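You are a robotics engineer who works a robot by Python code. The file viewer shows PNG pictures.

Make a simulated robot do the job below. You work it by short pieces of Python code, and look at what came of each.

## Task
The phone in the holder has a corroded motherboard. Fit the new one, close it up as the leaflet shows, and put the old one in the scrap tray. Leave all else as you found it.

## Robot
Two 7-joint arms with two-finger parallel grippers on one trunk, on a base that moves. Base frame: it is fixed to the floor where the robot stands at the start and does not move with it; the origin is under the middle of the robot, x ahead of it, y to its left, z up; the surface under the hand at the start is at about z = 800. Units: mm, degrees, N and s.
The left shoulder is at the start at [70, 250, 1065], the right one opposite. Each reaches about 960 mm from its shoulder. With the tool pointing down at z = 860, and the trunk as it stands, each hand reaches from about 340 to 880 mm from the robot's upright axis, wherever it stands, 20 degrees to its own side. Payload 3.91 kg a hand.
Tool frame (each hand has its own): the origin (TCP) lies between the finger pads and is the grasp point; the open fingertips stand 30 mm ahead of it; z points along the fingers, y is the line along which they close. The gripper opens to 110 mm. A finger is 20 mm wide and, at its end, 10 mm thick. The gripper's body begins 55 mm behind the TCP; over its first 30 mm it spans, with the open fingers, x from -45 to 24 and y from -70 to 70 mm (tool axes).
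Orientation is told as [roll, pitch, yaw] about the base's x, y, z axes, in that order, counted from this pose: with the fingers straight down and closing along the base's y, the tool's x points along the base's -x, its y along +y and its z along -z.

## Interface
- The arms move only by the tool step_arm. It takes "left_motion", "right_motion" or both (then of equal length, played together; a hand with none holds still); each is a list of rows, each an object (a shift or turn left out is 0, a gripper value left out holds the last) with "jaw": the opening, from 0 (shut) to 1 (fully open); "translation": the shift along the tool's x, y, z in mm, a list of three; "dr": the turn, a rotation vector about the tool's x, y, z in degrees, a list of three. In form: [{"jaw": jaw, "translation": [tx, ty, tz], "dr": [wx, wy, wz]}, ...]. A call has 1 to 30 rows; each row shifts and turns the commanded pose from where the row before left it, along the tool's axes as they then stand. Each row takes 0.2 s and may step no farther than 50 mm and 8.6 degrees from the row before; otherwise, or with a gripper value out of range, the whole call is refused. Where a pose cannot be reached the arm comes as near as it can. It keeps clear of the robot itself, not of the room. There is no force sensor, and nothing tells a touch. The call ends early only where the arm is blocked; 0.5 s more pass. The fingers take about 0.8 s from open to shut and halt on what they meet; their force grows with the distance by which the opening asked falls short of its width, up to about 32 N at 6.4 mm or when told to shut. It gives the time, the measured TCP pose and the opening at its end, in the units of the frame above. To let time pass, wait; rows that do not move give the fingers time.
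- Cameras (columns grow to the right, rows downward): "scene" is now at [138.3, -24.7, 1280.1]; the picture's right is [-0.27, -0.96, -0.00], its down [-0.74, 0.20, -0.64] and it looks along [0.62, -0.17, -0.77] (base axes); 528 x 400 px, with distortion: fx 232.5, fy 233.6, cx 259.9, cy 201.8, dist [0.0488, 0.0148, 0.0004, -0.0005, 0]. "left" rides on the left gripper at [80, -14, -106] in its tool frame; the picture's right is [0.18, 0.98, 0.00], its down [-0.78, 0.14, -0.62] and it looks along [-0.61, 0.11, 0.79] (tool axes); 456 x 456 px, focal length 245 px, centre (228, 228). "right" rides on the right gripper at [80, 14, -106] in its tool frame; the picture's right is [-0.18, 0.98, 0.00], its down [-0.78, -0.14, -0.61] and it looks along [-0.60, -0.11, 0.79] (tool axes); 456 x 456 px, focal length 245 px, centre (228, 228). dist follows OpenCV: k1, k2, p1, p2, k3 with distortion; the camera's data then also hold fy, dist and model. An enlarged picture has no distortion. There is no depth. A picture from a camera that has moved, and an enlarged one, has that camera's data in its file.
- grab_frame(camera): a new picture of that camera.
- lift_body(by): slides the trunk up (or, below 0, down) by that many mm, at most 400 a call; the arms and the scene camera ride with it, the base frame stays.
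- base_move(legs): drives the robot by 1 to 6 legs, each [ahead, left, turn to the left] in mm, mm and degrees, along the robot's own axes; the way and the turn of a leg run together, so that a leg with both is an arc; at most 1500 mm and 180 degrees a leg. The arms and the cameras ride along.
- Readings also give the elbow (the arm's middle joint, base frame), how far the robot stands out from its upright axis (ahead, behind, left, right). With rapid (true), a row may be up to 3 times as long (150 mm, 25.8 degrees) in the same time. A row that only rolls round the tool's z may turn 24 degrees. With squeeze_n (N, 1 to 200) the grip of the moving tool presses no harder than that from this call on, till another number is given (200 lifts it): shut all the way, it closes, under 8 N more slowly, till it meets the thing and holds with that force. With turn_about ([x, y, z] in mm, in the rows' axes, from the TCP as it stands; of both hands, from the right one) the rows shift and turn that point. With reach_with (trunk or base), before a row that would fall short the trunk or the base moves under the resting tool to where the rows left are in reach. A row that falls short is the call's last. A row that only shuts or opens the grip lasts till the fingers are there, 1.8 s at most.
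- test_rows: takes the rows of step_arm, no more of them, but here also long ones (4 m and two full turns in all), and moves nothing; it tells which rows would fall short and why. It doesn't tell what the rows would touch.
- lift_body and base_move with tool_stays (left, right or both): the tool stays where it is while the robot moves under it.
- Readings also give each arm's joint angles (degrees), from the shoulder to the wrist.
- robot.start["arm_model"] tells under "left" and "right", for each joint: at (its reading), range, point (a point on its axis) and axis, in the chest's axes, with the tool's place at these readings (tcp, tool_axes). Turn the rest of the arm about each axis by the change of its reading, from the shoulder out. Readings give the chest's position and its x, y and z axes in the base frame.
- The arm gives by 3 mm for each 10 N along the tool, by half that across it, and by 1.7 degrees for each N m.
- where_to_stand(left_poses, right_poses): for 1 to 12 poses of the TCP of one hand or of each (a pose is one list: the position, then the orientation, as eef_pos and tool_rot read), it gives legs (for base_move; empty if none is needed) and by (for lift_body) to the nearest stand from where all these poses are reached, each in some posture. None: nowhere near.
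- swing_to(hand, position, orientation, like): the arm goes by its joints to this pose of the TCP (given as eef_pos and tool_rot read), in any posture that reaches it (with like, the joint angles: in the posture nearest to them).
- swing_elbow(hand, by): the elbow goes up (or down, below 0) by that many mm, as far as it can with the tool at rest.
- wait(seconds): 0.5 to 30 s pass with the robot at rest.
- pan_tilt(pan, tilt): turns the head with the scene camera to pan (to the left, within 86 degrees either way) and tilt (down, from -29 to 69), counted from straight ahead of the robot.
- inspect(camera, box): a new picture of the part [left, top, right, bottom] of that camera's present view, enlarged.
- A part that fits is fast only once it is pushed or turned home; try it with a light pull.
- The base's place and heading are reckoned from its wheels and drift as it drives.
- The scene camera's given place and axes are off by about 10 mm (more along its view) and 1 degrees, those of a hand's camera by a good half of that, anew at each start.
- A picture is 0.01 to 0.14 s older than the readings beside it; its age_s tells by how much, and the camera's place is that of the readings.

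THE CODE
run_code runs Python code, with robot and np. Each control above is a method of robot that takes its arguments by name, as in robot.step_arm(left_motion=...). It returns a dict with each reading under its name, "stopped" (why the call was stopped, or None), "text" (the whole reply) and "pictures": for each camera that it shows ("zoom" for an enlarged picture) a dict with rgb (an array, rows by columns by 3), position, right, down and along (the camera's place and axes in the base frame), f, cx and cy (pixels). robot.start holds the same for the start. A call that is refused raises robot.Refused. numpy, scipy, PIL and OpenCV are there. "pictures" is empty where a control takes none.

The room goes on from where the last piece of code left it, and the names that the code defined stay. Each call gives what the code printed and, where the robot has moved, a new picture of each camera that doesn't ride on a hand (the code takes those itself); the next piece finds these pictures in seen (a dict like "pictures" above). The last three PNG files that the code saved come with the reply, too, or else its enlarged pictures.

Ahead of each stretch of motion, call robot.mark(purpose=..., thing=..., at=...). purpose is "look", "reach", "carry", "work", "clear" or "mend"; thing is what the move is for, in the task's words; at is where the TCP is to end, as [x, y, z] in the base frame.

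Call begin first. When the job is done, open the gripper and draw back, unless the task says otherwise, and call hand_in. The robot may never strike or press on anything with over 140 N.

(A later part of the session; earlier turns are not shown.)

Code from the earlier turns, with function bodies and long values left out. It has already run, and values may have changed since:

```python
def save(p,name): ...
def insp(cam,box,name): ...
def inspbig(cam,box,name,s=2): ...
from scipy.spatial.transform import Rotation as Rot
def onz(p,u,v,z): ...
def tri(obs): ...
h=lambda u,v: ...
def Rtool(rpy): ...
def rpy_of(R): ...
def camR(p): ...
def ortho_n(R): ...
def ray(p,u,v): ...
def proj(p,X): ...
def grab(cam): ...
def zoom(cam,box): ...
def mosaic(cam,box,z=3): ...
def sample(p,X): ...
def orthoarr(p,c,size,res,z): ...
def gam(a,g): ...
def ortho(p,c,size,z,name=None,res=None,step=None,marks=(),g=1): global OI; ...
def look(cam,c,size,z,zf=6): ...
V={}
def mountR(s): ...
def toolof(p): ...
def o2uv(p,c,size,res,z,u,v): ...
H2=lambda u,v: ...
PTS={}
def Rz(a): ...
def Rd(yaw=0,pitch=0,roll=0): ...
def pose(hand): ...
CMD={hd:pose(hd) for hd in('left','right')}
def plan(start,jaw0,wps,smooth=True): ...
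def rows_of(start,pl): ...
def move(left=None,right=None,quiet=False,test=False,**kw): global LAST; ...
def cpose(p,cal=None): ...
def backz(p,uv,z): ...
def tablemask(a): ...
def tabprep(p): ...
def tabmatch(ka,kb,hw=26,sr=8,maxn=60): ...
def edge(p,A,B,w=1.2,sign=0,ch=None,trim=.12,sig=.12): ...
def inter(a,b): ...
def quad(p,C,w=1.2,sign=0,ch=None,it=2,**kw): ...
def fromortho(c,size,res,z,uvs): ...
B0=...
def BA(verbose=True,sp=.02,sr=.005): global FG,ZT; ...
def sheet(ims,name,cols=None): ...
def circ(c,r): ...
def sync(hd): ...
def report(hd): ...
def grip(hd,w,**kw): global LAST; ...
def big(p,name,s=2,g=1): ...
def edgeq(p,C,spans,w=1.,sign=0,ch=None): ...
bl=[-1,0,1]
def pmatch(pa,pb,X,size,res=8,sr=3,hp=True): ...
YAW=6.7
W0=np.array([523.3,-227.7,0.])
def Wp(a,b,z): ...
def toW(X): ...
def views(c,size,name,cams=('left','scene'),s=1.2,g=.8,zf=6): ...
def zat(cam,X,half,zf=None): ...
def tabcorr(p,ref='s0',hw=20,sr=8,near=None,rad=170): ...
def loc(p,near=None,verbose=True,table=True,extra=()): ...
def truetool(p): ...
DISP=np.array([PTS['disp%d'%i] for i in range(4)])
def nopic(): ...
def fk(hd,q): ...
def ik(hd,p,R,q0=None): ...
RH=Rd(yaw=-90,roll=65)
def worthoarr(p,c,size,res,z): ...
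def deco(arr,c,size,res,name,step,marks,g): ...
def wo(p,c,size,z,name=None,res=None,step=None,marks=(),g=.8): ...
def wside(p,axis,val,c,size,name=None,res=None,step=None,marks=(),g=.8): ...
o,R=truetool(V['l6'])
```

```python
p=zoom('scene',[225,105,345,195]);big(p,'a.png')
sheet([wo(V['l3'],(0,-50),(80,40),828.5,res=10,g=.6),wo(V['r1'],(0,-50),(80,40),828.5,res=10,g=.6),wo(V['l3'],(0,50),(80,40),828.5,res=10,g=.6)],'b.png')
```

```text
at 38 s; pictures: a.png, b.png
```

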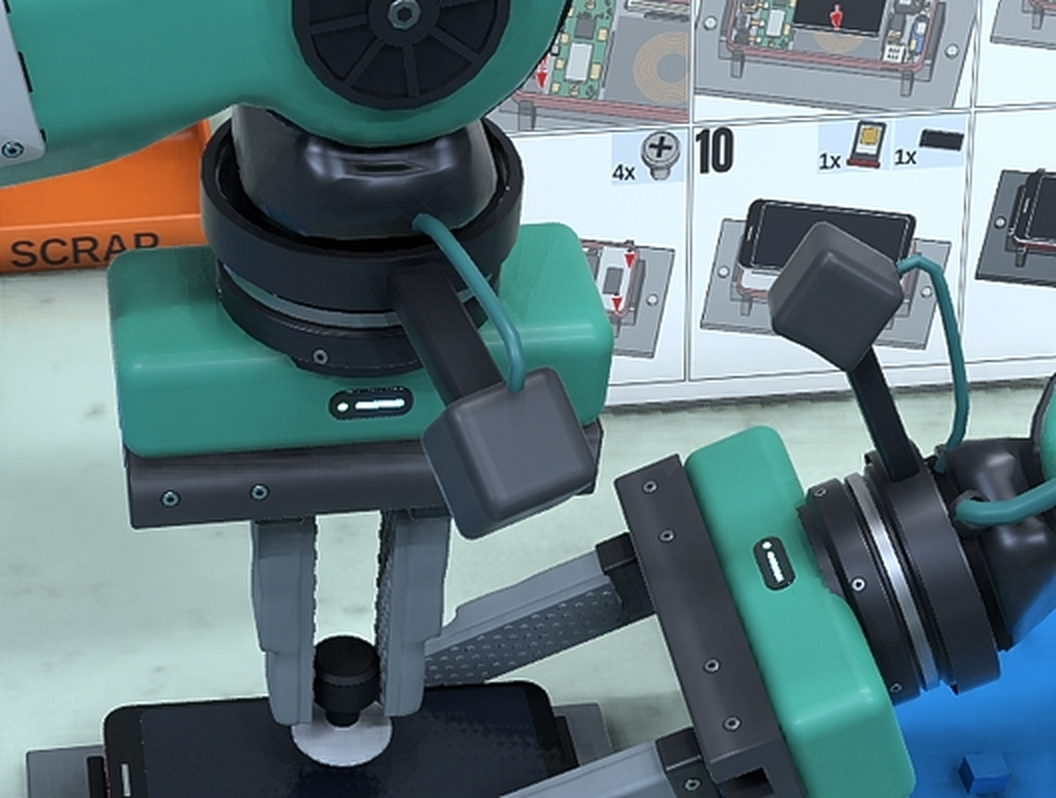

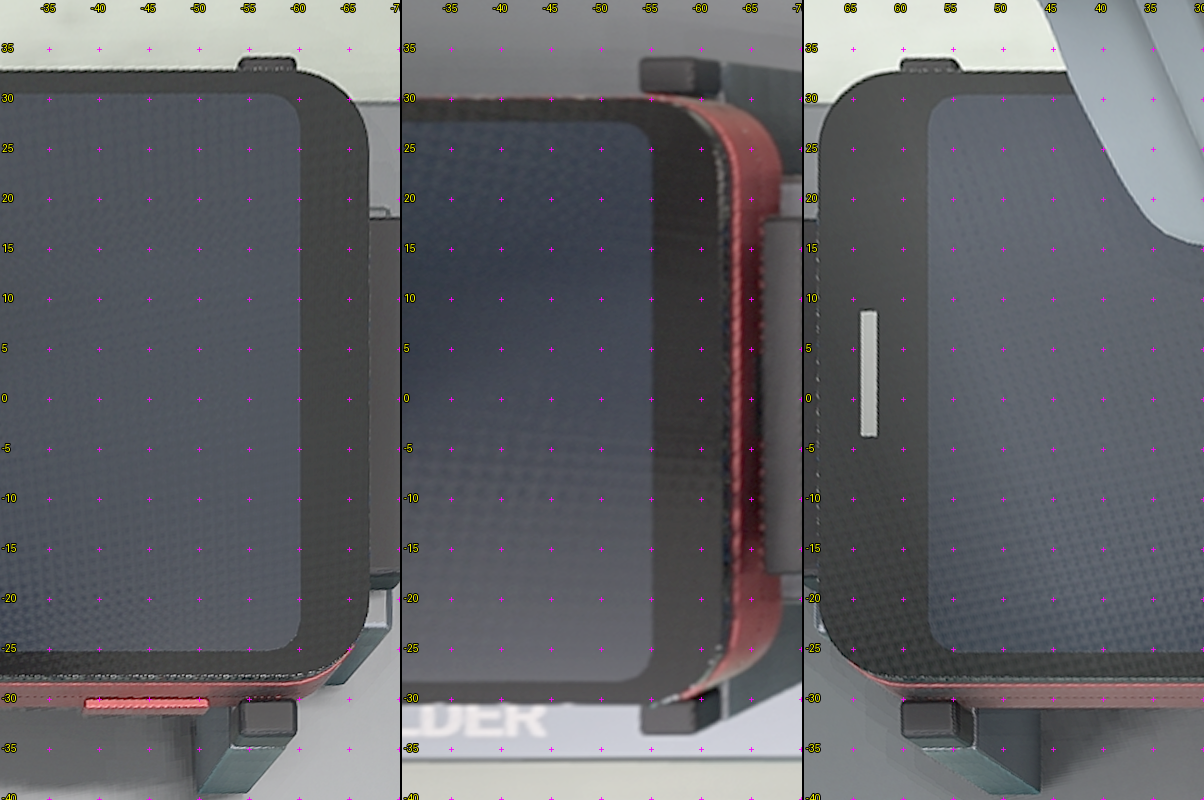

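```python
def Ry(a): return Rot.from_rotvec(Rz(YAW)@[0,np.radians(a),0]).as_matrix()
RH2=Ry(3.5)@Rd(yaw=-90,roll=62)
PH2=Wp(-.5,-37.7,823.9)-RH2@[-10,0,30];print(toW(PH2))
CMD['left']=truetool(V['l6'])
robot.mark(purpose="reach",thing="phone frame and screen's right end",at=PH2.tolist())
move(right=[dict(p=Wp(.3,-46,843.3),t=.2),dict(jaw=72,t=.6),dict(p=PH2,R=RH2,t=1.0)],
     left=[dict(t=.4),dict(p=Wp(0,0,897),R=Rd(yaw=-45)),dict(p=Wp(0,-37,889),R=Rd(yaw=-90))])
V['l7']=mosaic('left',[0,0,456,300],4);V['r2']=mosaic('right',[0,0,456,300],4)
for k,hd in(('l7','left'),('r2','right')):
    loc(V[k]);o,R=truetool(V[k]);print(toW(o),toW(CMD[hd][0]),Rot.from_matrix(R@CMD[hd][1].T).as_rotvec(degrees=True))
views(Wp(0,-10,835),(80,140,20),'a.png',cams=('left','right','scene'),s=1)
```

```text
[  0.9  -59.49 846.77]
left at [ 526.84 -265.73  886.77] rpy [  0.36  -0.1  -83.12] err [-0.78 -1.28 -2.23] [-0.05 -0.37  0.18] | read-cam [0.71 1.29 0.27] w 18.5 q [85, 11, -82, 95, 85, -97, 1]
right at [ 529.42 -285.91  845.4 ] rpy [ -7.41  62.24 -89.99] err [-1.72  0.77 -1.37] [ 0.44 -0.01 -0.15] | read-cam [ 0.24 -0.18  0.56] w 71.8 q [58, 48, -68, 105, -59, 53, -59]
loc left [-0.28  0.86  0.94 -0.01 -0.07 -0.04] sd [0.16 0.14 0.11] n 81 2 rms 0.50
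[ -0.   -36.72 888.11] [ -0. -37. 889.] [-0.06 -0.43  0.14]
loc right [ 0.72 -1.17  0.03  0.04 -0.11 -0.04] sd [0.28 0.12 0.17] n 64 0 rms 0.48
[  0.53 -59.26 846.26] [  0.9  -59.49 846.77] [ 0.48 -0.11 -0.18]
at 42 s; pictures: scene, a.png
```

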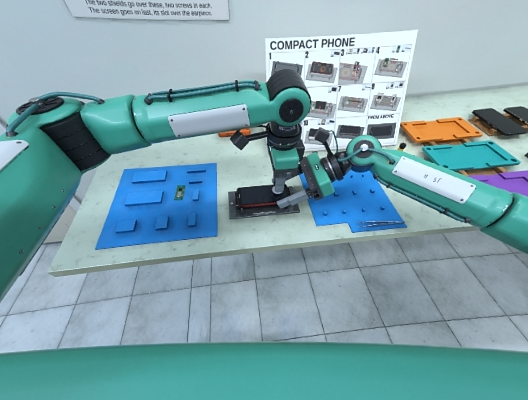

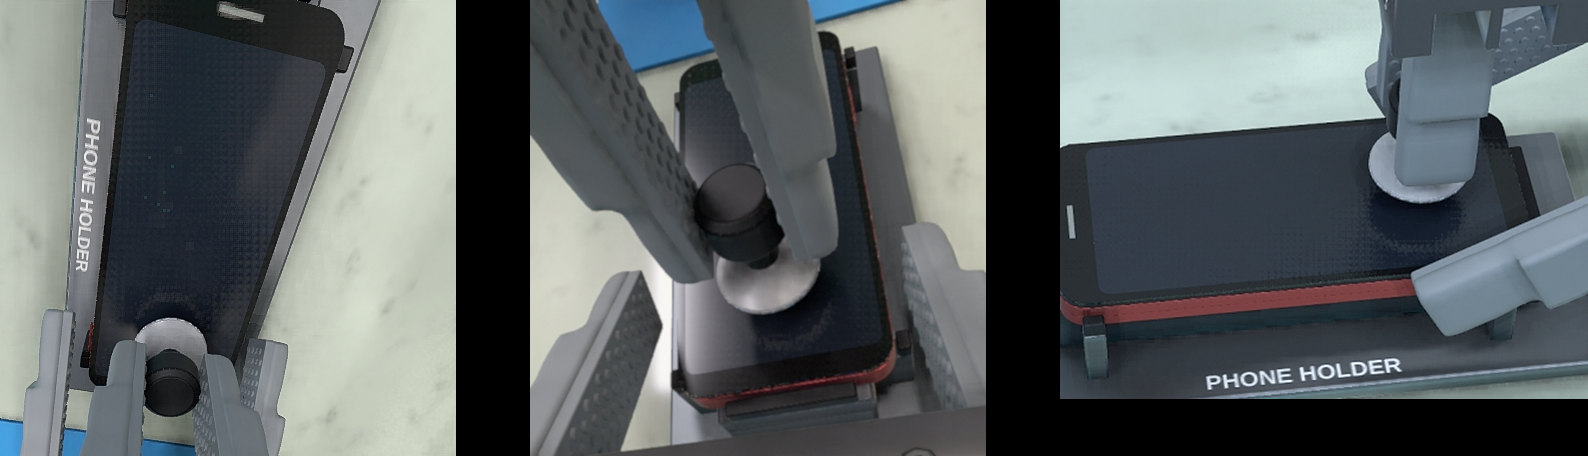

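```python
def earpos(p,z=833.8):
    c0=Wp(0.2,61.1,z);a=orthoarr(p,c0,(20,8),10,z).mean(2);a=np.clip(a-np.median(a)-25,0,None);a[:,:12]=0;a[:,-12:]=0
    ii,jj=np.indices(a.shape);return toW(c0+[10-((ii*a).sum()/a.sum()+.5)/10,4-((jj*a).sum()/a.sum()+.5)/10,0])
print(toW(PTS['ear']),earpos(V['l7']),earpos(V['r2']))
C,e,s=edgeq(V['l7'],DISP,[(.05,.5),(.05,.15),(.4,.95),(.1,.9)],1.2,0,bl);print(toW(C),e,s)
o,R=truetool(V['r2'])
for s_ in(1,-1): print([toW(o+R@[x,s_*30.3,30]) for x in(-10,10)])
nopic()
```

```text
code42:3: RuntimeWarning: invalid value encountered in scalar divide
  ii,jj=np.indices(a.shape);return toW(c0+[10-((ii*a).sum()/a.sum()+.5)/10,4-((jj*a).sum()/a.sum()+.5)/10,0])
[  0.2   61.12 833.81] [ -0.29  60.9  833.8 ] [nan nan nan]
[[ 26.9   55.19 833.77]
 [ 26.69 -60.54 834.79]
 [-27.09 -46.62 834.26]
 [-27.21  55.14 833.7 ]] [np.float64(0.01), np.float64(0.29), np.float64(0.0), np.float64(0.0)] [16, 2, 27, 22]
[array([ 29.52, -37.36, 821.8 ]), array([ 30.58, -28.11, 839.5 ])]
[array([-30.98, -37.19, 825.32]), array([-29.92, -27.95, 843.02])]
at 42 s; pictures: z.png
```

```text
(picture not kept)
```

```python
CMD['left']=truetool(V['l7'])
robot.mark(purpose="reach",thing="phone frame",at=PH2.tolist())
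grip('right',0,squeeze_n=28)
robot.mark(purpose="work",thing="suction cup on the screen",at=Wp(0,-39,874).tolist())
move(left=[dict(p=Wp(0,-39,880),R=Rd(yaw=-90),v=40),dict(p=Wp(0,-39,874),v=15),dict(t=.3)])
views(Wp(0,-35,835),(70,70,20),'a.png',cams=('left','right','scene'),s=1)
```

```text
right at [ 528.89 -284.97  845.92] rpy [ -7.53  62.01 -90.3 ] err [-2.24  1.71 -0.85] [ 0.21  0.05 -0.35] | read-cam [ 0.96 -0.72  0.14] w 59.4 q [58, 47, -68, 105, -59, 53, -58]
left at [ 525.7  -267.51  875.87] rpy [ -0.14   0.1  -83.18] err [-2.15 -1.08  1.87] [0.08 0.16 0.12] | read-cam [ 0.85 -0.33  1.87] w 18.5 q [84, 10, -83, 94, 85, -96, 1]
at 49 s; pictures: scene, a.png
```

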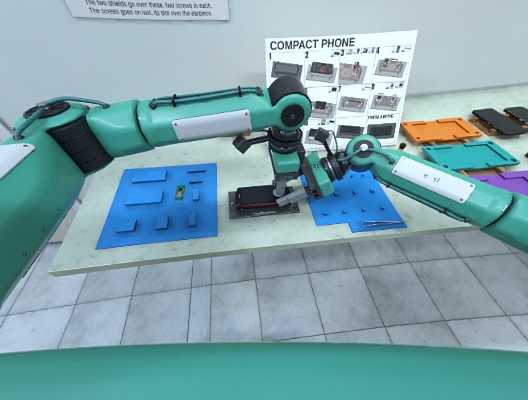

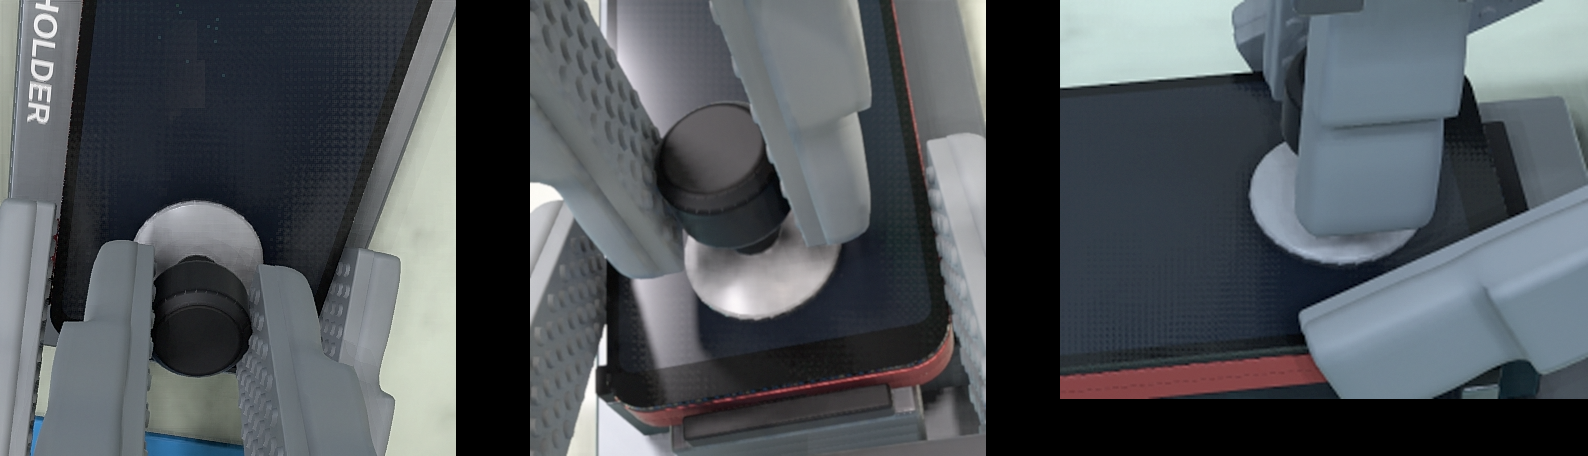

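```python
robot.mark(purpose="work",thing="screen",at=Wp(0,-39,885).tolist())
move(left=[dict(p=Wp(0,-39,877.5),t=.4),dict(p=Wp(0,-39,884.5),t=1.4)],right=[dict(t=.2),dict(p=PH2-[0,0,4.5],t=1.2)])
views(Wp(0,0,840),(70,140,20),'a.png',cams=('right','scene'))
```

```text
left at [ 526.78 -266.83  884.07] rpy [ -0.14   0.02 -83.14] err [-1.07 -0.39 -0.43] [0.01 0.14 0.16] | read-cam [-0.43 -0.91  0.37] w 18.5 q [85, 10, -82, 95, 85, -97, 1]
right at [ 529.17 -285.79  844.85] rpy [ -7.08  62.58 -89.95] err [-1.96  0.9   2.58] [ 0.78 -0.16 -0.4 ] | read-cam [0.58 0.39 1.12] w 59.2 q [58, 47, -68, 105, -59, 53, -59]
at 52 s; pictures: scene, a.png
```

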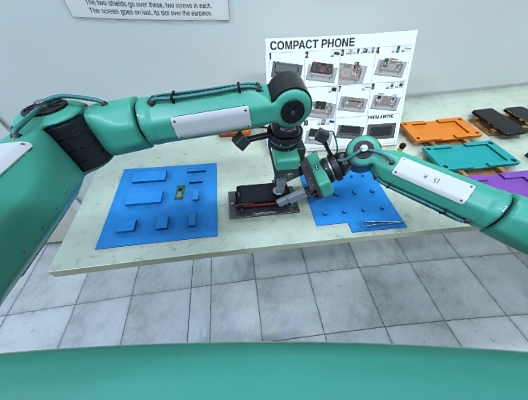

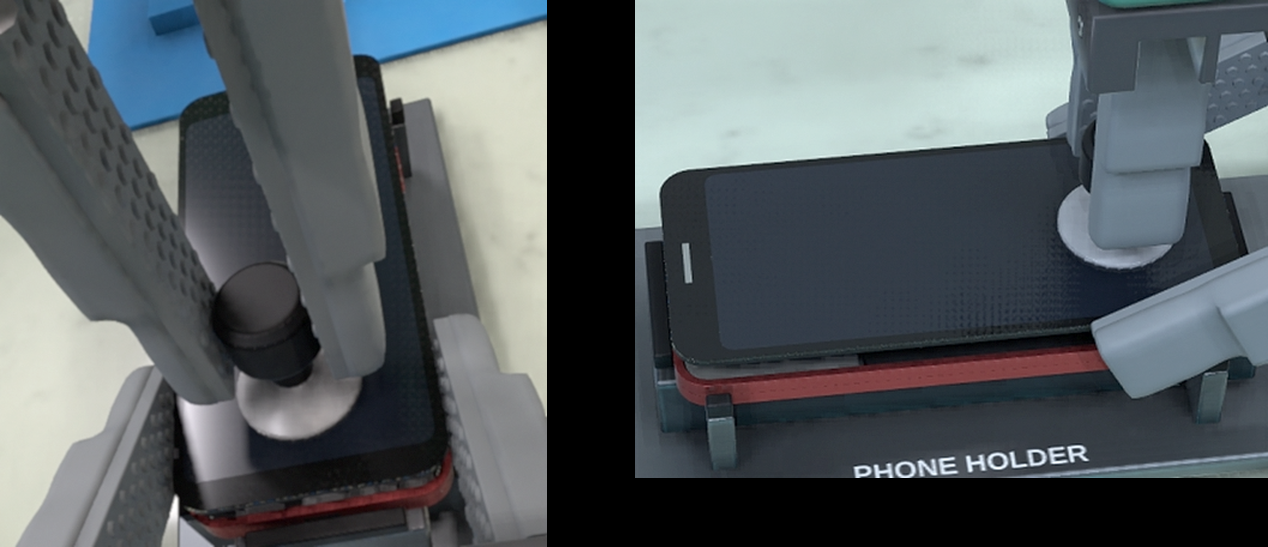

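```python
BL={}
for n in B0:
    C=toW(np.array([PTS['B'+n+str(i)] for i in range(4)]));BL[n]=C.mean(0);print(n,C.mean(0),np.ptp(C,axis=0))
robot.mark(purpose="carry",thing="screen",at=Wp(BL['scr'][0],BL['scr'][1]-39,857).tolist())
tgt=BL['scr']+[0,-39,0]
move(right=[dict(p=PH2,t=.4),dict(jaw=74,t=.5),dict(p=PH2+[0,0,8]+Rz(YAW)@[0,-6,0],t=.4),dict(p=Wp(0,-95,885),R=RH,jaw=80,v=80)],
     left=[dict(t=1.0),dict(p=Wp(0,-39,915),v=60),dict(p=Wp(tgt[0],tgt[1]-20,900)),dict(p=Wp(tgt[0],tgt[1],872),v=70)])
V['l8']=mosaic('left',[0,0,456,300],3);V['r3']=mosaic('right',[0,0,456,300],4)
for k,hd in(('l8','left'),('r3','right')):
    loc(V[k]);o,R=truetool(V[k]);print(toW(o),toW(CMD[hd][0]),Rot.from_matrix(R@CMD[hd][1].T).as_rotvec(degrees=True))
V['r3z']=look('right',W0,(90,150),830);V['r3z']['delta']=V['r3']['delta']
V['s8']=mosaic('scene',[170,130,360,250],6);loc(V['s8'])
sheet([wo(V['r3z'],(0,0),(70,140),831,res=8),wo(V['s8'],(0,0),(70,140),831,res=8)],'a.png',1)
views(Wp(*BL['scr'][:2],820),(80,150,30),'b.png')
```

```text
bat [-40.23 330.58 809.94] [29.66 38.8   0.  ]
sh1 [-40.15 250.48 809.94] [35.52 25.59  0.  ]
sh2 [-40.08 180.37 809.94] [35.5 17.   0. ]
mb [ 40.05 175.43 809.94] [34.19 14.32  0.  ]
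scr [ 44.91 305.65 809.94] [39.16 87.04  0.  ]
frm [125.03 305.74 809.94] [39.12 87.07  0.  ]
left at [535.04  40.86 871.48] rpy [ -0.24   0.   -83.26] err [-1.76 -1.51 -0.52] [-0.03  0.24  0.04] | read-cam [0.72 0.4  1.46] w 18.5 q [80, 52, -79, 112, 86, -96, -24]
right at [ 533.53 -321.06  882.67] rpy [  0.01  65.37 -83.66] err [-0.85  0.99 -2.33] [ 0.36  0.04 -0.36] | read-cam [-0.28 -1.23  0.29] w 80.2 q [57, 52, -63, 106, -54, 55, -64]
loc left [0.77 1.12 0.85 0.01 0.03 0.03] sd [0.27 0.21 0.16] n 48 0 rms 0.30
[ 44.91 267.03 872.66] [ 44.91 266.65 872.  ] [-0.02  0.27  0.07]
loc right [ 0.1  -1.18  0.73 -0.01 -0.13  0.13] sd [0.1  0.05 0.08] n 221 0 rms 0.38
[ -0.24 -94.73 884.18] [ -0. -95. 885.] [ 0.36 -0.09 -0.24]
loc scene [ 0.27  0.34 -0.18  0.03 -0.03  0.03] sd [0.07 0.13 0.21] n 316 2 rms 0.34
at 61 s; pictures: scene, a.png, b.png
```

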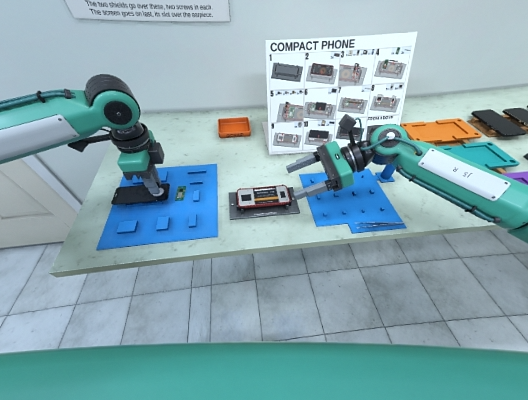

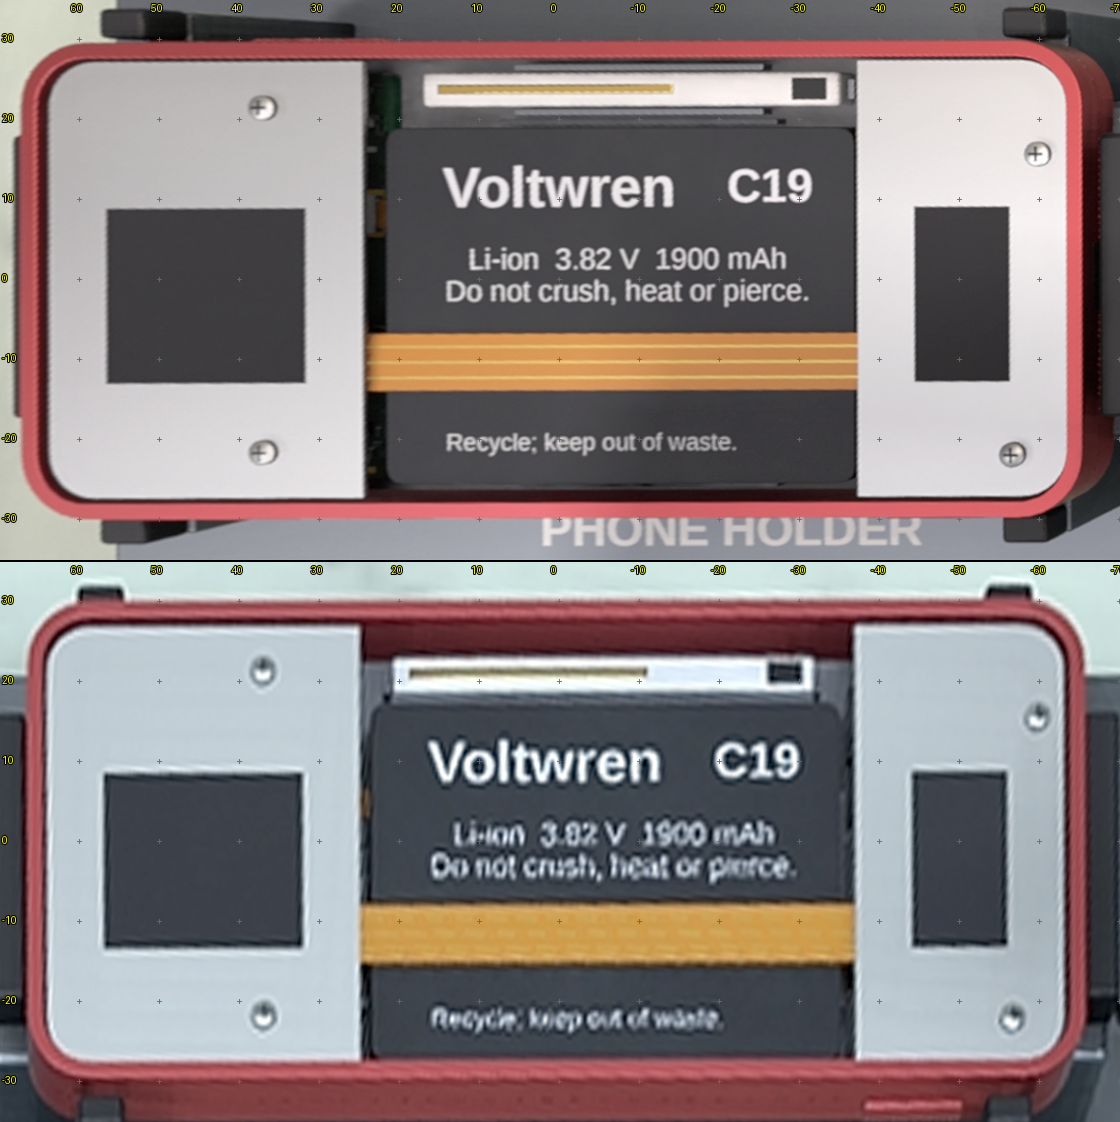

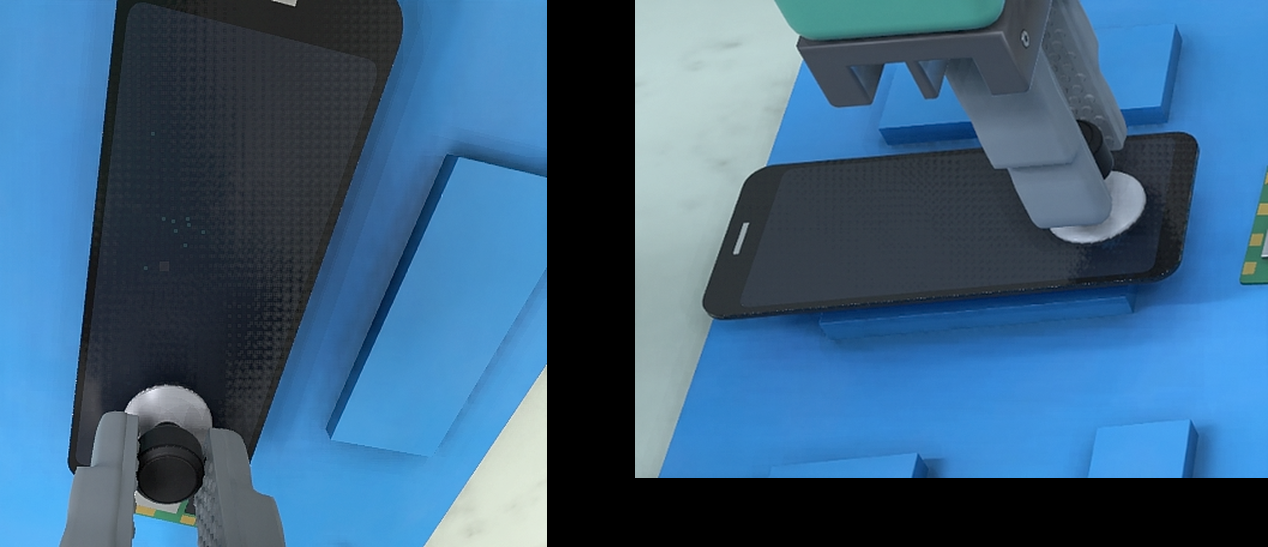

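```python
CMD['left']=truetool(V['l8'])
def Rx(a): return Rot.from_rotvec(Rz(YAW)@[np.radians(a),0,0]).as_matrix()
def about(P,R,piv,Q): return dict(p=piv+Q@(P-piv),R=Q@R)
Pc=Wp(tgt[0],tgt[1],853.5);Rc=Rd(yaw=-90)
move(left=[dict(p=Pc+[0,0,6],R=Rc,v=40),dict(p=Pc,v=15)])
robot.mark(purpose="work",thing="suction cup: peel it off the screen",at=Pc.tolist())
piv=Wp(tgt[0],tgt[1]+11,810)
move(left=[dict(**about(Pc,Rc,piv,Rx(-a)),w=10) for a in(4,8,12)])
views(Wp(*BL['scr'][:2],820),(80,150,30),'b.png')
p=zat('scene',Wp(tgt[0],tgt[1],820),30);q=zat('left',Wp(tgt[0],tgt[1],820),25);sheet([big(p,None,1.2),big(q,None,1.1)],'a.png')
```

```text
left at [536.8   40.84 855.04] rpy [ -0.19   0.04 -83.28] err [ 0.   -1.53  1.54] [0.02 0.19 0.02] | read-cam [-0.65  0.33 -0.4 ] w 18.5 q [79, 52, -79, 112, 84, -94, -24]
left at [534.59  50.04 855.38] rpy [ -0.15 -11.81 -83.3 ] err [-1.12 -1.56  0.55] [ 0.17  0.16 -0.03] | read-cam [ 0.46 -0.47  1.36] w 18.5 q [75, 58, -75, 113, 89, -85, -30]
at 64 s; pictures: scene, b.png, a.png
```

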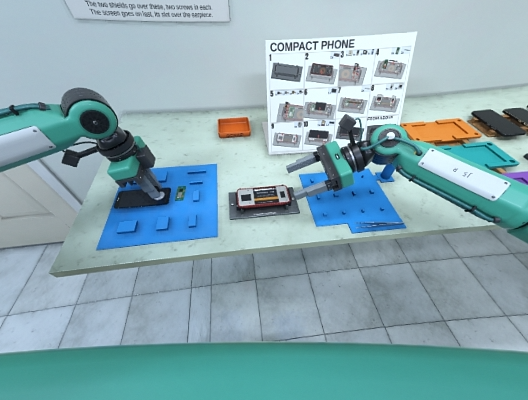

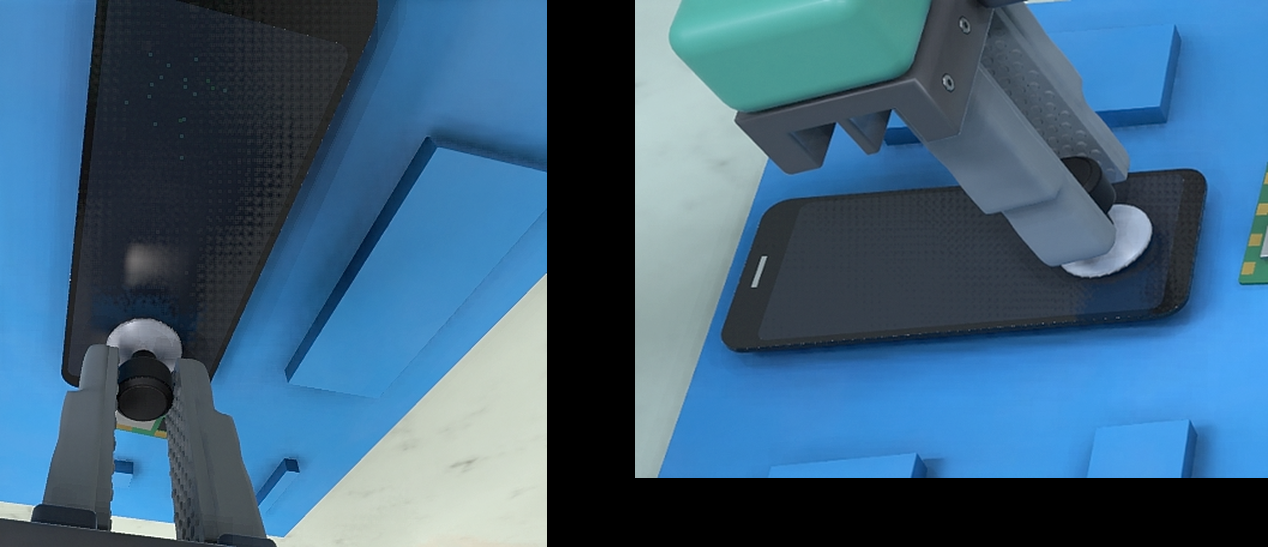

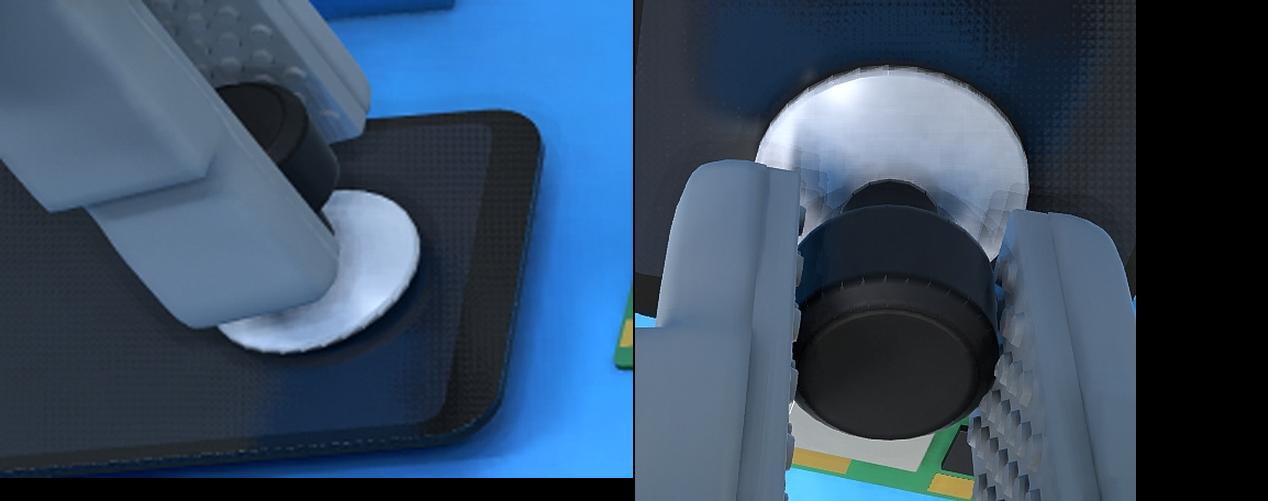

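```python
robot.mark(purpose="clear",thing="suction cup",at=(CMD['left'][0]+[0,0,12]).tolist())
move(left=[dict(p=CMD['left'][0]+[0,0,12],v=20)])
def toolview(p,c,size,z,res):
    "view of the plane z=const in the tool frame"
    o,R=truetool(p);nx=int(size[0]*res);ny=int(size[1]*res)
    xs=c[0]-size[0]/2+(np.arange(nx)+.5)/res;ys=c[1]+size[1]/2-(np.arange(ny)+.5)/res
    X=np.stack(np.broadcast_arrays(xs[:,None],ys[None,:],np.full((1,1),float(z))),-1)@R.T+o
    return deco(sample(p,X),(-c[0],c[1]),size,res,None,None,(),.7)
q=zoom('left',[190,140,290,240])
p=zat('scene',Wp(tgt[0],tgt[1]+25,820),55)
sheet([toolview(V['l7'],(0,0),(40,40),43.5,10),toolview(q,(0,0),(40,40),43.5,10),big(p,None,1)],'a.png')
```

```text
left at [534.69  51.59 866.18] rpy [ -0.14 -11.98 -83.26] err [-1.02  0.   -0.65] [0.   0.14 0.01] | read-cam [ 1.16 -0.93  0.26] w 18.5 q [75, 58, -74, 113, 90, -86, -30]
at 65 s; pictures: scene, a.png
```

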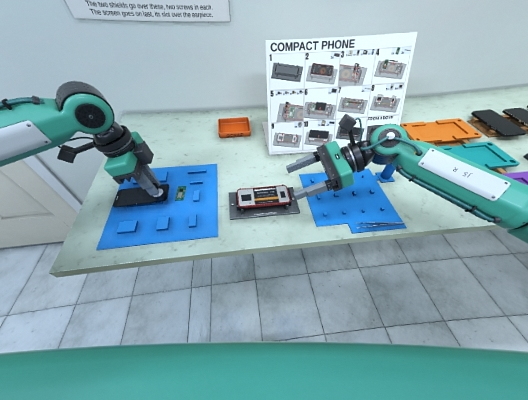

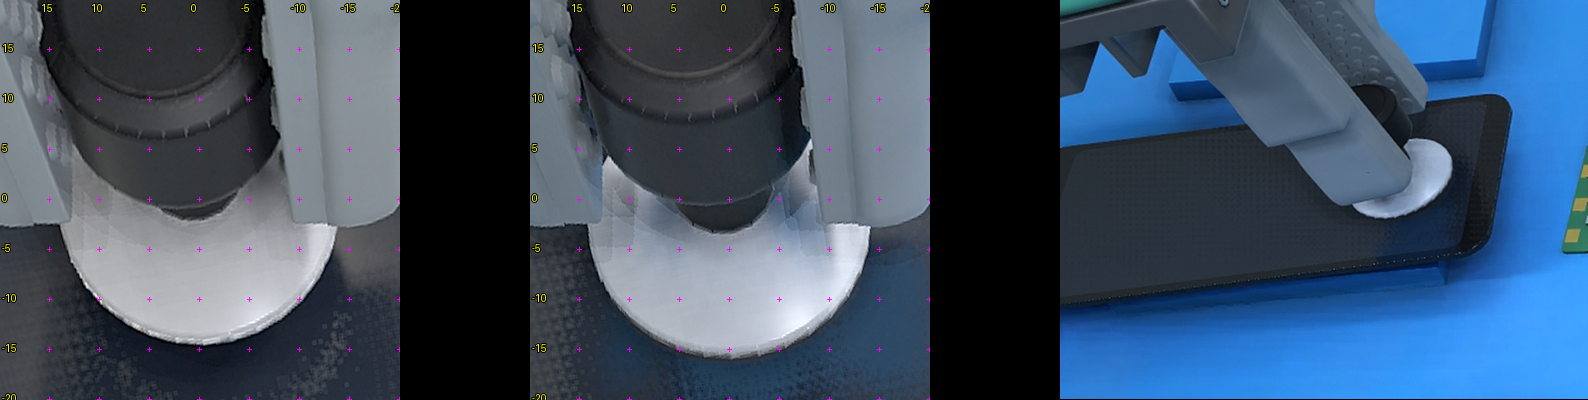

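```python
robot.mark(purpose="work",thing="suction cup: peel it off the screen",at=Pc.tolist())
cc=Wp(tgt[0],tgt[1],812)
Pc=Wp(tgt[0],tgt[1]-1,849.5)
a4=about(Wp(tgt[0],tgt[1]-1,855.5),Rc,cc,Rx(-4))
move(left=[dict(p=a4['p']+[0,0,5],R=a4['R'],w=15),dict(**a4,v=15),dict(p=Pc,R=Rc,t=.6)])
piv=Wp(tgt[0]-12,tgt[1],806)
move(left=[dict(**about(Pc,Rc,piv,Ry(-a)),w=12) for a in(5,10,15,20)])
q=zoom('left',[170,110,310,250])
p=zat('scene',Wp(tgt[0],tgt[1]+25,820),55)
sheet([big(q,None,1.1),big(p,None,1.2)],'a.png')
```

```text
left at [534.36  41.06 856.78] rpy [  0.39  -0.17 -83.3 ] err [-2.55 -0.32  7.28] [-0.13 -0.4  -0.  ] | read-cam [ 0.99 -0.19 -1.24] w 18.5 q [78, 52, -78, 112, 84, -94, -24]
left at [519.61  37.82 856.68] rpy [ 20.43  -0.04 -83.68] err [-1.81 -1.73  5.7 ] [ 0.   -0.43 -0.38] | read-cam [1.24 1.34 3.06] w 18.5 q [77, 56, -81, 126, 64, -88, -15]
at 70 s; pictures: scene, a.png
```

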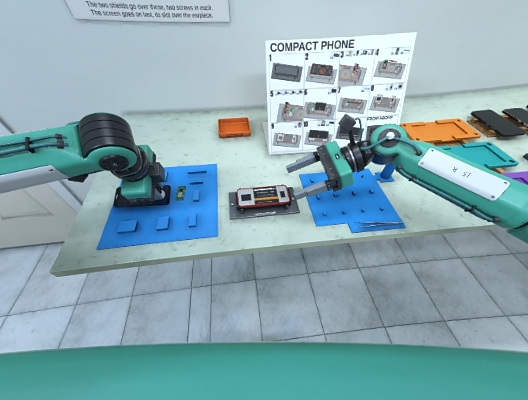

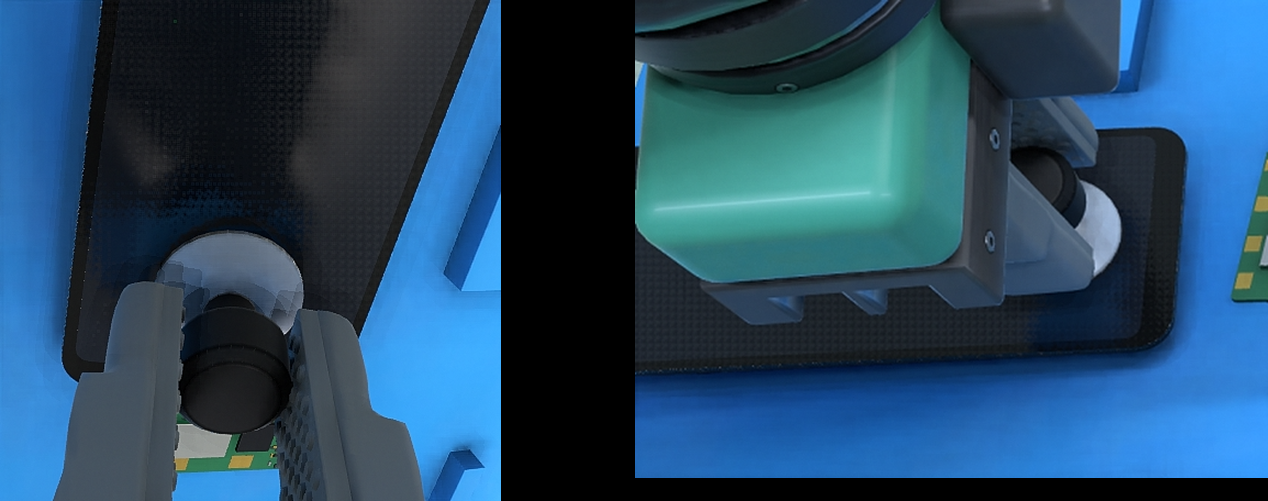

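```python
robot.mark(purpose="clear",thing="suction cup",at=(CMD['left'][0]+[0,0,14]).tolist())
move(left=[dict(p=CMD['left'][0]+[0,0,14],v=25)])
q=zoom('left',[170,110,310,250])
p=zat('scene',Wp(tgt[0],tgt[1]+25,820),55)
sheet([big(q,None,1.1),big(p,None,1.2)],'a.png')
```

```text
left at [520.65  38.69 865.02] rpy [ 20.01  -0.12 -83.53] err [-0.77 -0.87  0.04] [-0.12 -0.02 -0.23] | read-cam [ 0.21 -0.53  0.42] w 18.5 q [78, 56, -80, 126, 65, -88, -15]
at 71 s; pictures: scene, a.png
```

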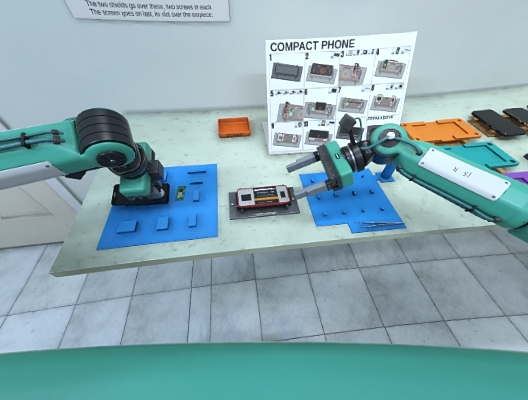

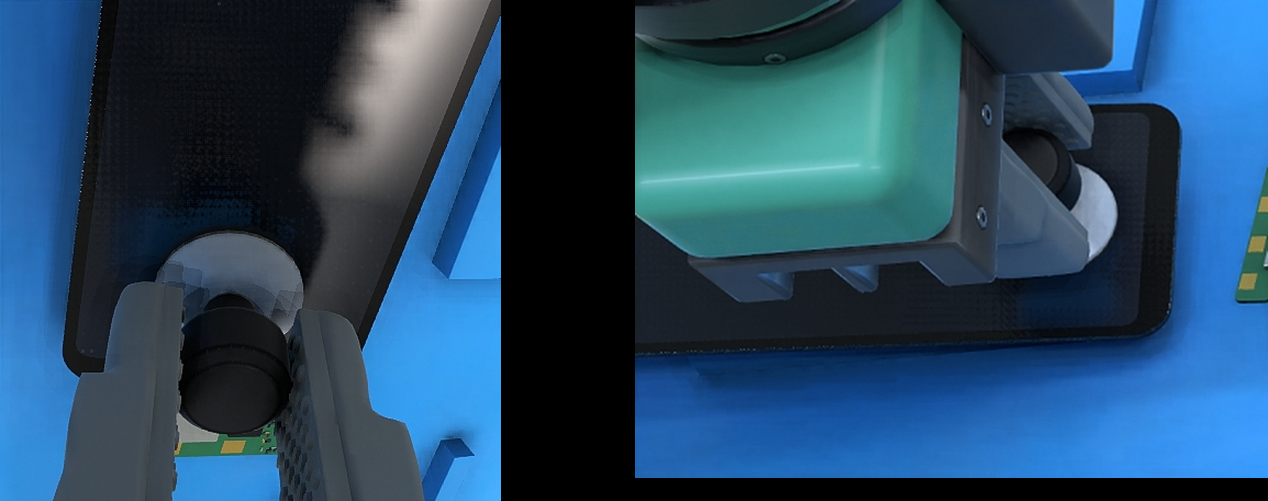

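```python
robot.mark(purpose="mend",thing="screen and suction cup",at=Wp(tgt[0],tgt[1],856).tolist())
move(left=[dict(p=Wp(tgt[0],tgt[1]-1,864),R=Rc,w=25),dict(p=Wp(tgt[0],tgt[1]-1,855.2),v=20)])
V['l9']=mosaic('left',[0,0,456,300],3);loc(V['l9']);o,R=truetool(V['l9']);print(toW(o))
sheet([wo(V['l9'],(tgt[0],tgt[1]+35),(80,150),812.5,res=6),toolview(V['l9'],(0,0),(40,40),43.5,10)],'a.png')
```

```text
left at [534.73  40.89 855.  ] rpy [  0.09  -0.02 -83.49] err [-2.18 -0.49 -0.2 ] [-0.01 -0.09 -0.19] | read-cam [ 1.82 -0.73  1.55] w 18.5 q [80, 52, -80, 112, 85, -94, -24]
loc left [ 1.67 -0.06  1.52  0.03  0.01 -0.04] sd [0.32 0.23 0.2 ] n 33 0 rms 0.34
[ 45.31 265.83 856.83]
at 73 s; pictures: scene, a.png
```

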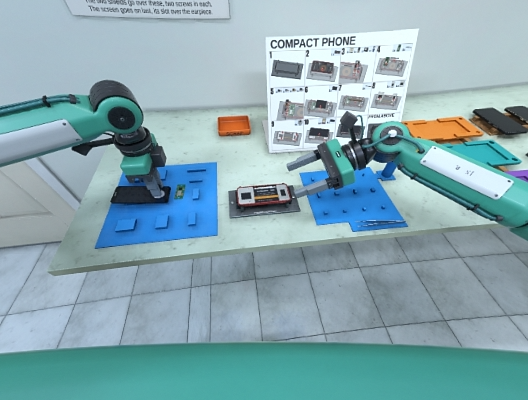

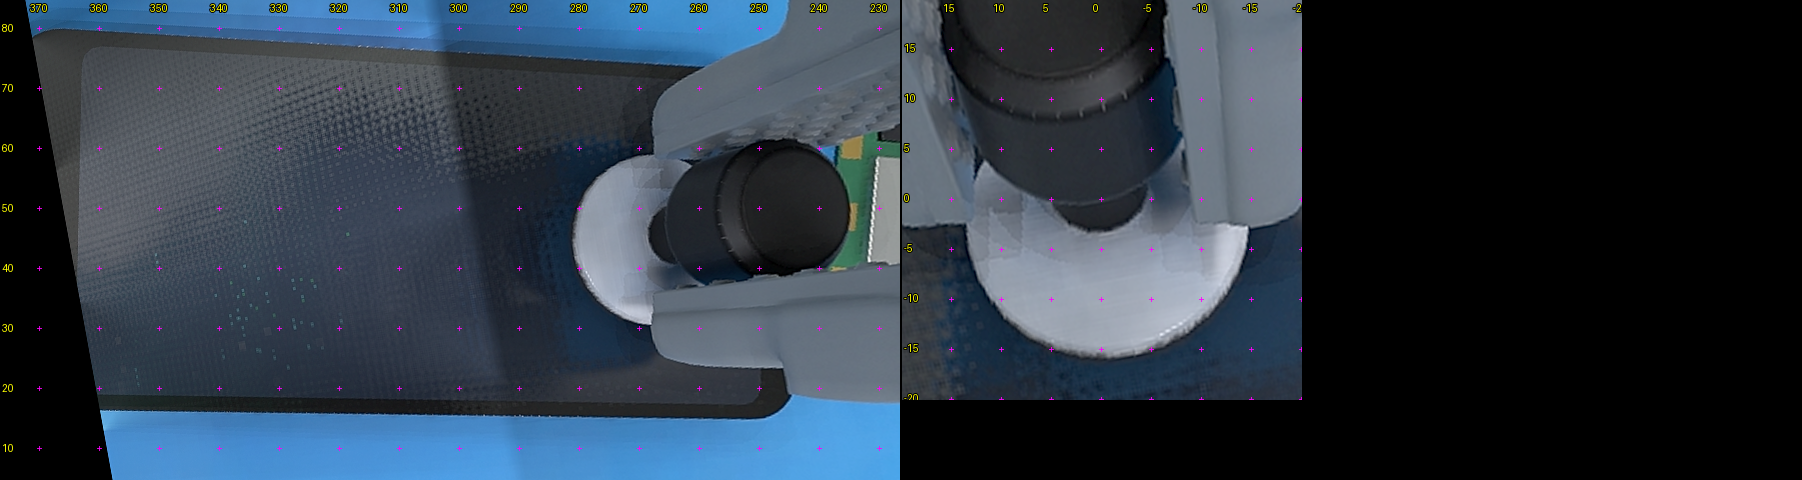

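```python
CMD['left']=(CMD['left'][0]+[0,0,.6],CMD['left'][1])
cc=Wp(45,266.8,812.5)
a4=about(CMD['left'][0],Rc,cc,Rx(-5))
move(left=[dict(**a4,w=10),dict(jaw=10,t=.2),dict(jaw=36,t=.4),dict(p=Wp(45,266.8,857),R=Rd(yaw=0))])
V['l10']=mosaic('left',[0,0,456,300],3);loc(V['l10']);o,R=truetool(V['l10']);print(toW(o))
sheet([wo(V['l10'],(tgt[0],tgt[1]+35),(80,150),812.5,res=6),toolview(V['l10'],(0,0),(40,40),43.5,10)],'a.png')
```

```text
left at [536.3   41.58 855.31] rpy [-0.28  0.12  6.62] err [-0.56 -0.95 -1.69] [-0.29  0.08 -0.08] | read-cam [0.45 0.69 0.53] w 35.7 q [78, 52, -77, 112, 84, -95, 66]
loc left [ 0.48  0.59  1.14  0.01  0.   -0.01] sd [0.46 0.62 0.6 ] n 10 0 rms 0.23
[ 45.91 267.08 856.81]
at 77 s; pictures: scene, a.png
```

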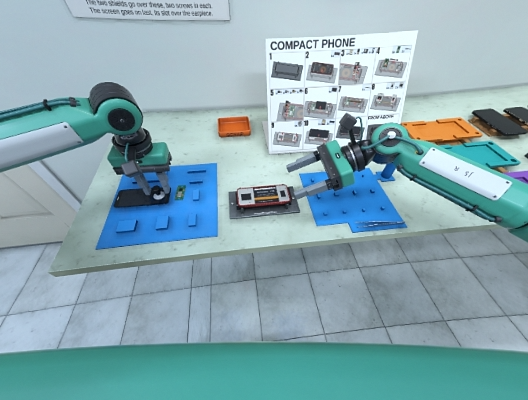

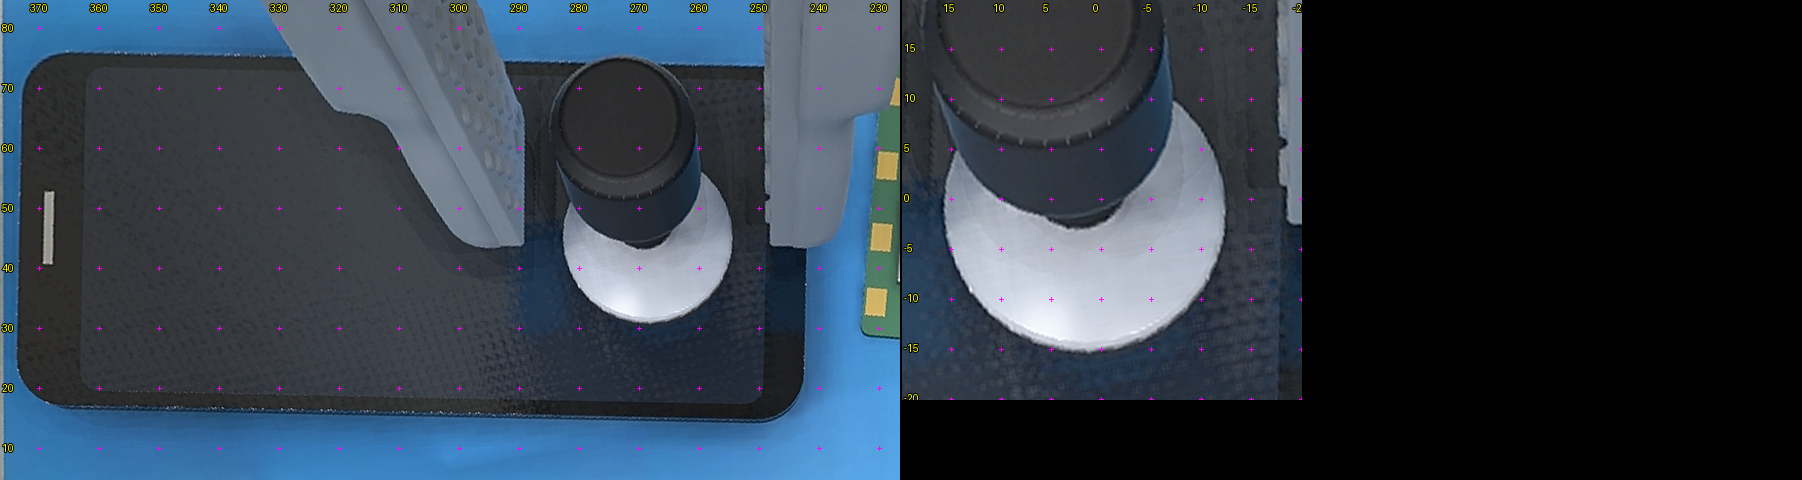

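```python
CMD['left']=(Wp(45.5,267,856.8),CMD['left'][1])
robot.mark(purpose="work",thing="suction cup: peel it off the screen",at=Wp(45,280,855).tolist())
Rc=Rd(yaw=0);Pc=Wp(45,268.5,852)
move(left=[dict(p=Wp(45,268.5,856),R=Rc,jaw=24,t=.4),dict(jaw=0,t=.6),dict(t=.3),dict(p=Pc,t=.4)],squeeze_n=200)
piv=Wp(45,268.5+13,808.5)
move(left=[dict(**about(Pc,Rc,piv,Rx(-a)),w=12) for a in(5,10,15)])
V['l11']=mosaic('left',[0,0,456,300],3)
sheet([wo(V['l11'],(tgt[0],tgt[1]+35),(80,150),812.5,res=6),toolview(V['l11'],(0,0),(40,40),43.5,10)],'a.png')
p=zat('scene',Wp(tgt[0],tgt[1]+25,820),55);big(p,'b.png',1.3)
```

```text
left at [534.26  43.45 854.32] rpy [ 0.01 -0.2   6.52] err [-2.41 -0.77  2.32] [ 0.03 -0.19 -0.18] | read-cam [ 1.89 -1.09  1.02] w 18.7 q [78, 52, -78, 112, 84, -95, 66]
left at [535.04  54.46 856.02] rpy [-15.3   -0.02   6.25] err [-0.26 -1.37  2.14] [-0.29 -0.06 -0.45] | read-cam [ 0.11 -1.2   0.12] w 19.0 q [72, 59, -72, 113, 91, -83, 58]
at 82 s; pictures: scene, a.png, b.png
```

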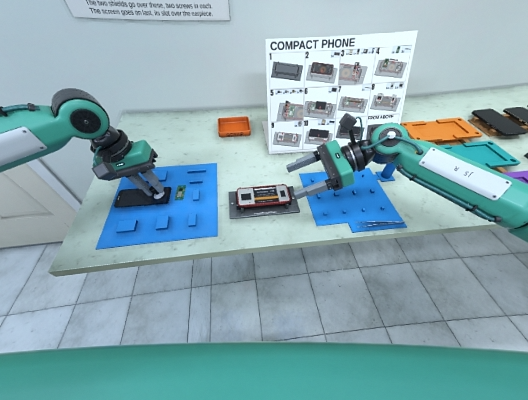

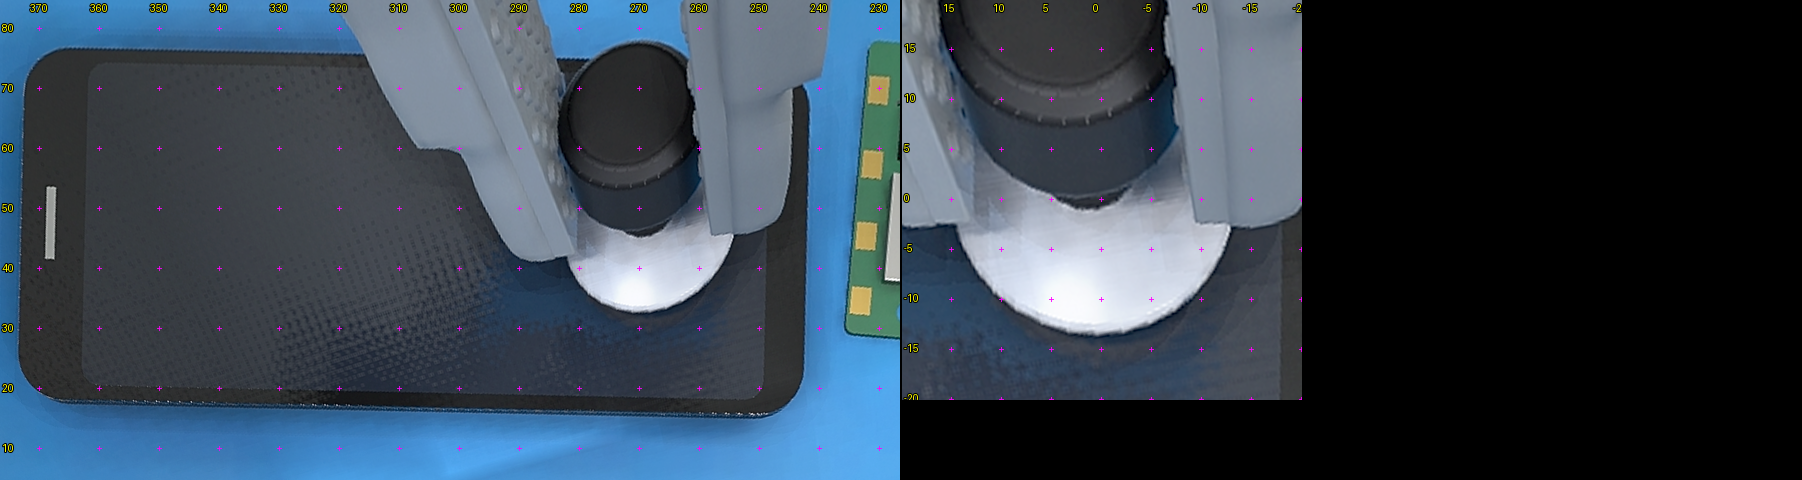

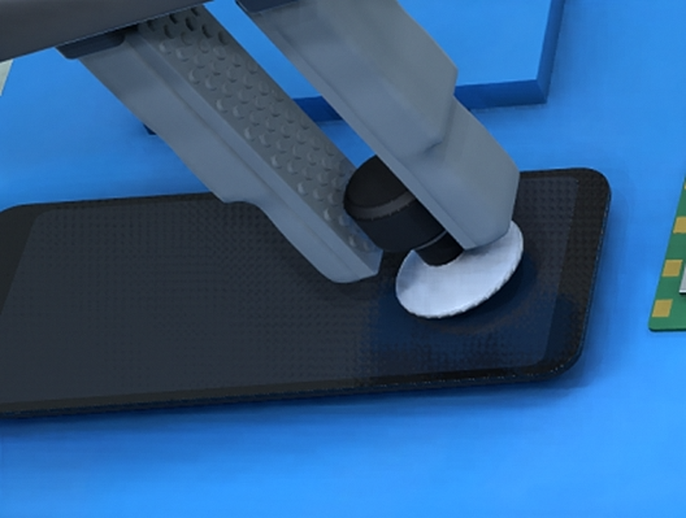

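```python
robot.mark(purpose="clear",thing="suction cup",at=(CMD['left'][0]+[0,0,12]).tolist())
move(left=[dict(p=CMD['left'][0]+[0,0,12],v=25)])
p=zat('scene',Wp(tgt[0],tgt[1]+25,820),55);big(p,'b.png',1.3)
```

```text
left at [534.42  55.59 864.85] rpy [-15.08   0.14   6.36] err [-0.88 -0.24 -1.03] [-0.1   0.13 -0.34] | read-cam [ 0.44 -0.63  1.69] w 19.0 q [73, 59, -71, 113, 91, -84, 58]
at 83 s; pictures: scene, b.png
```

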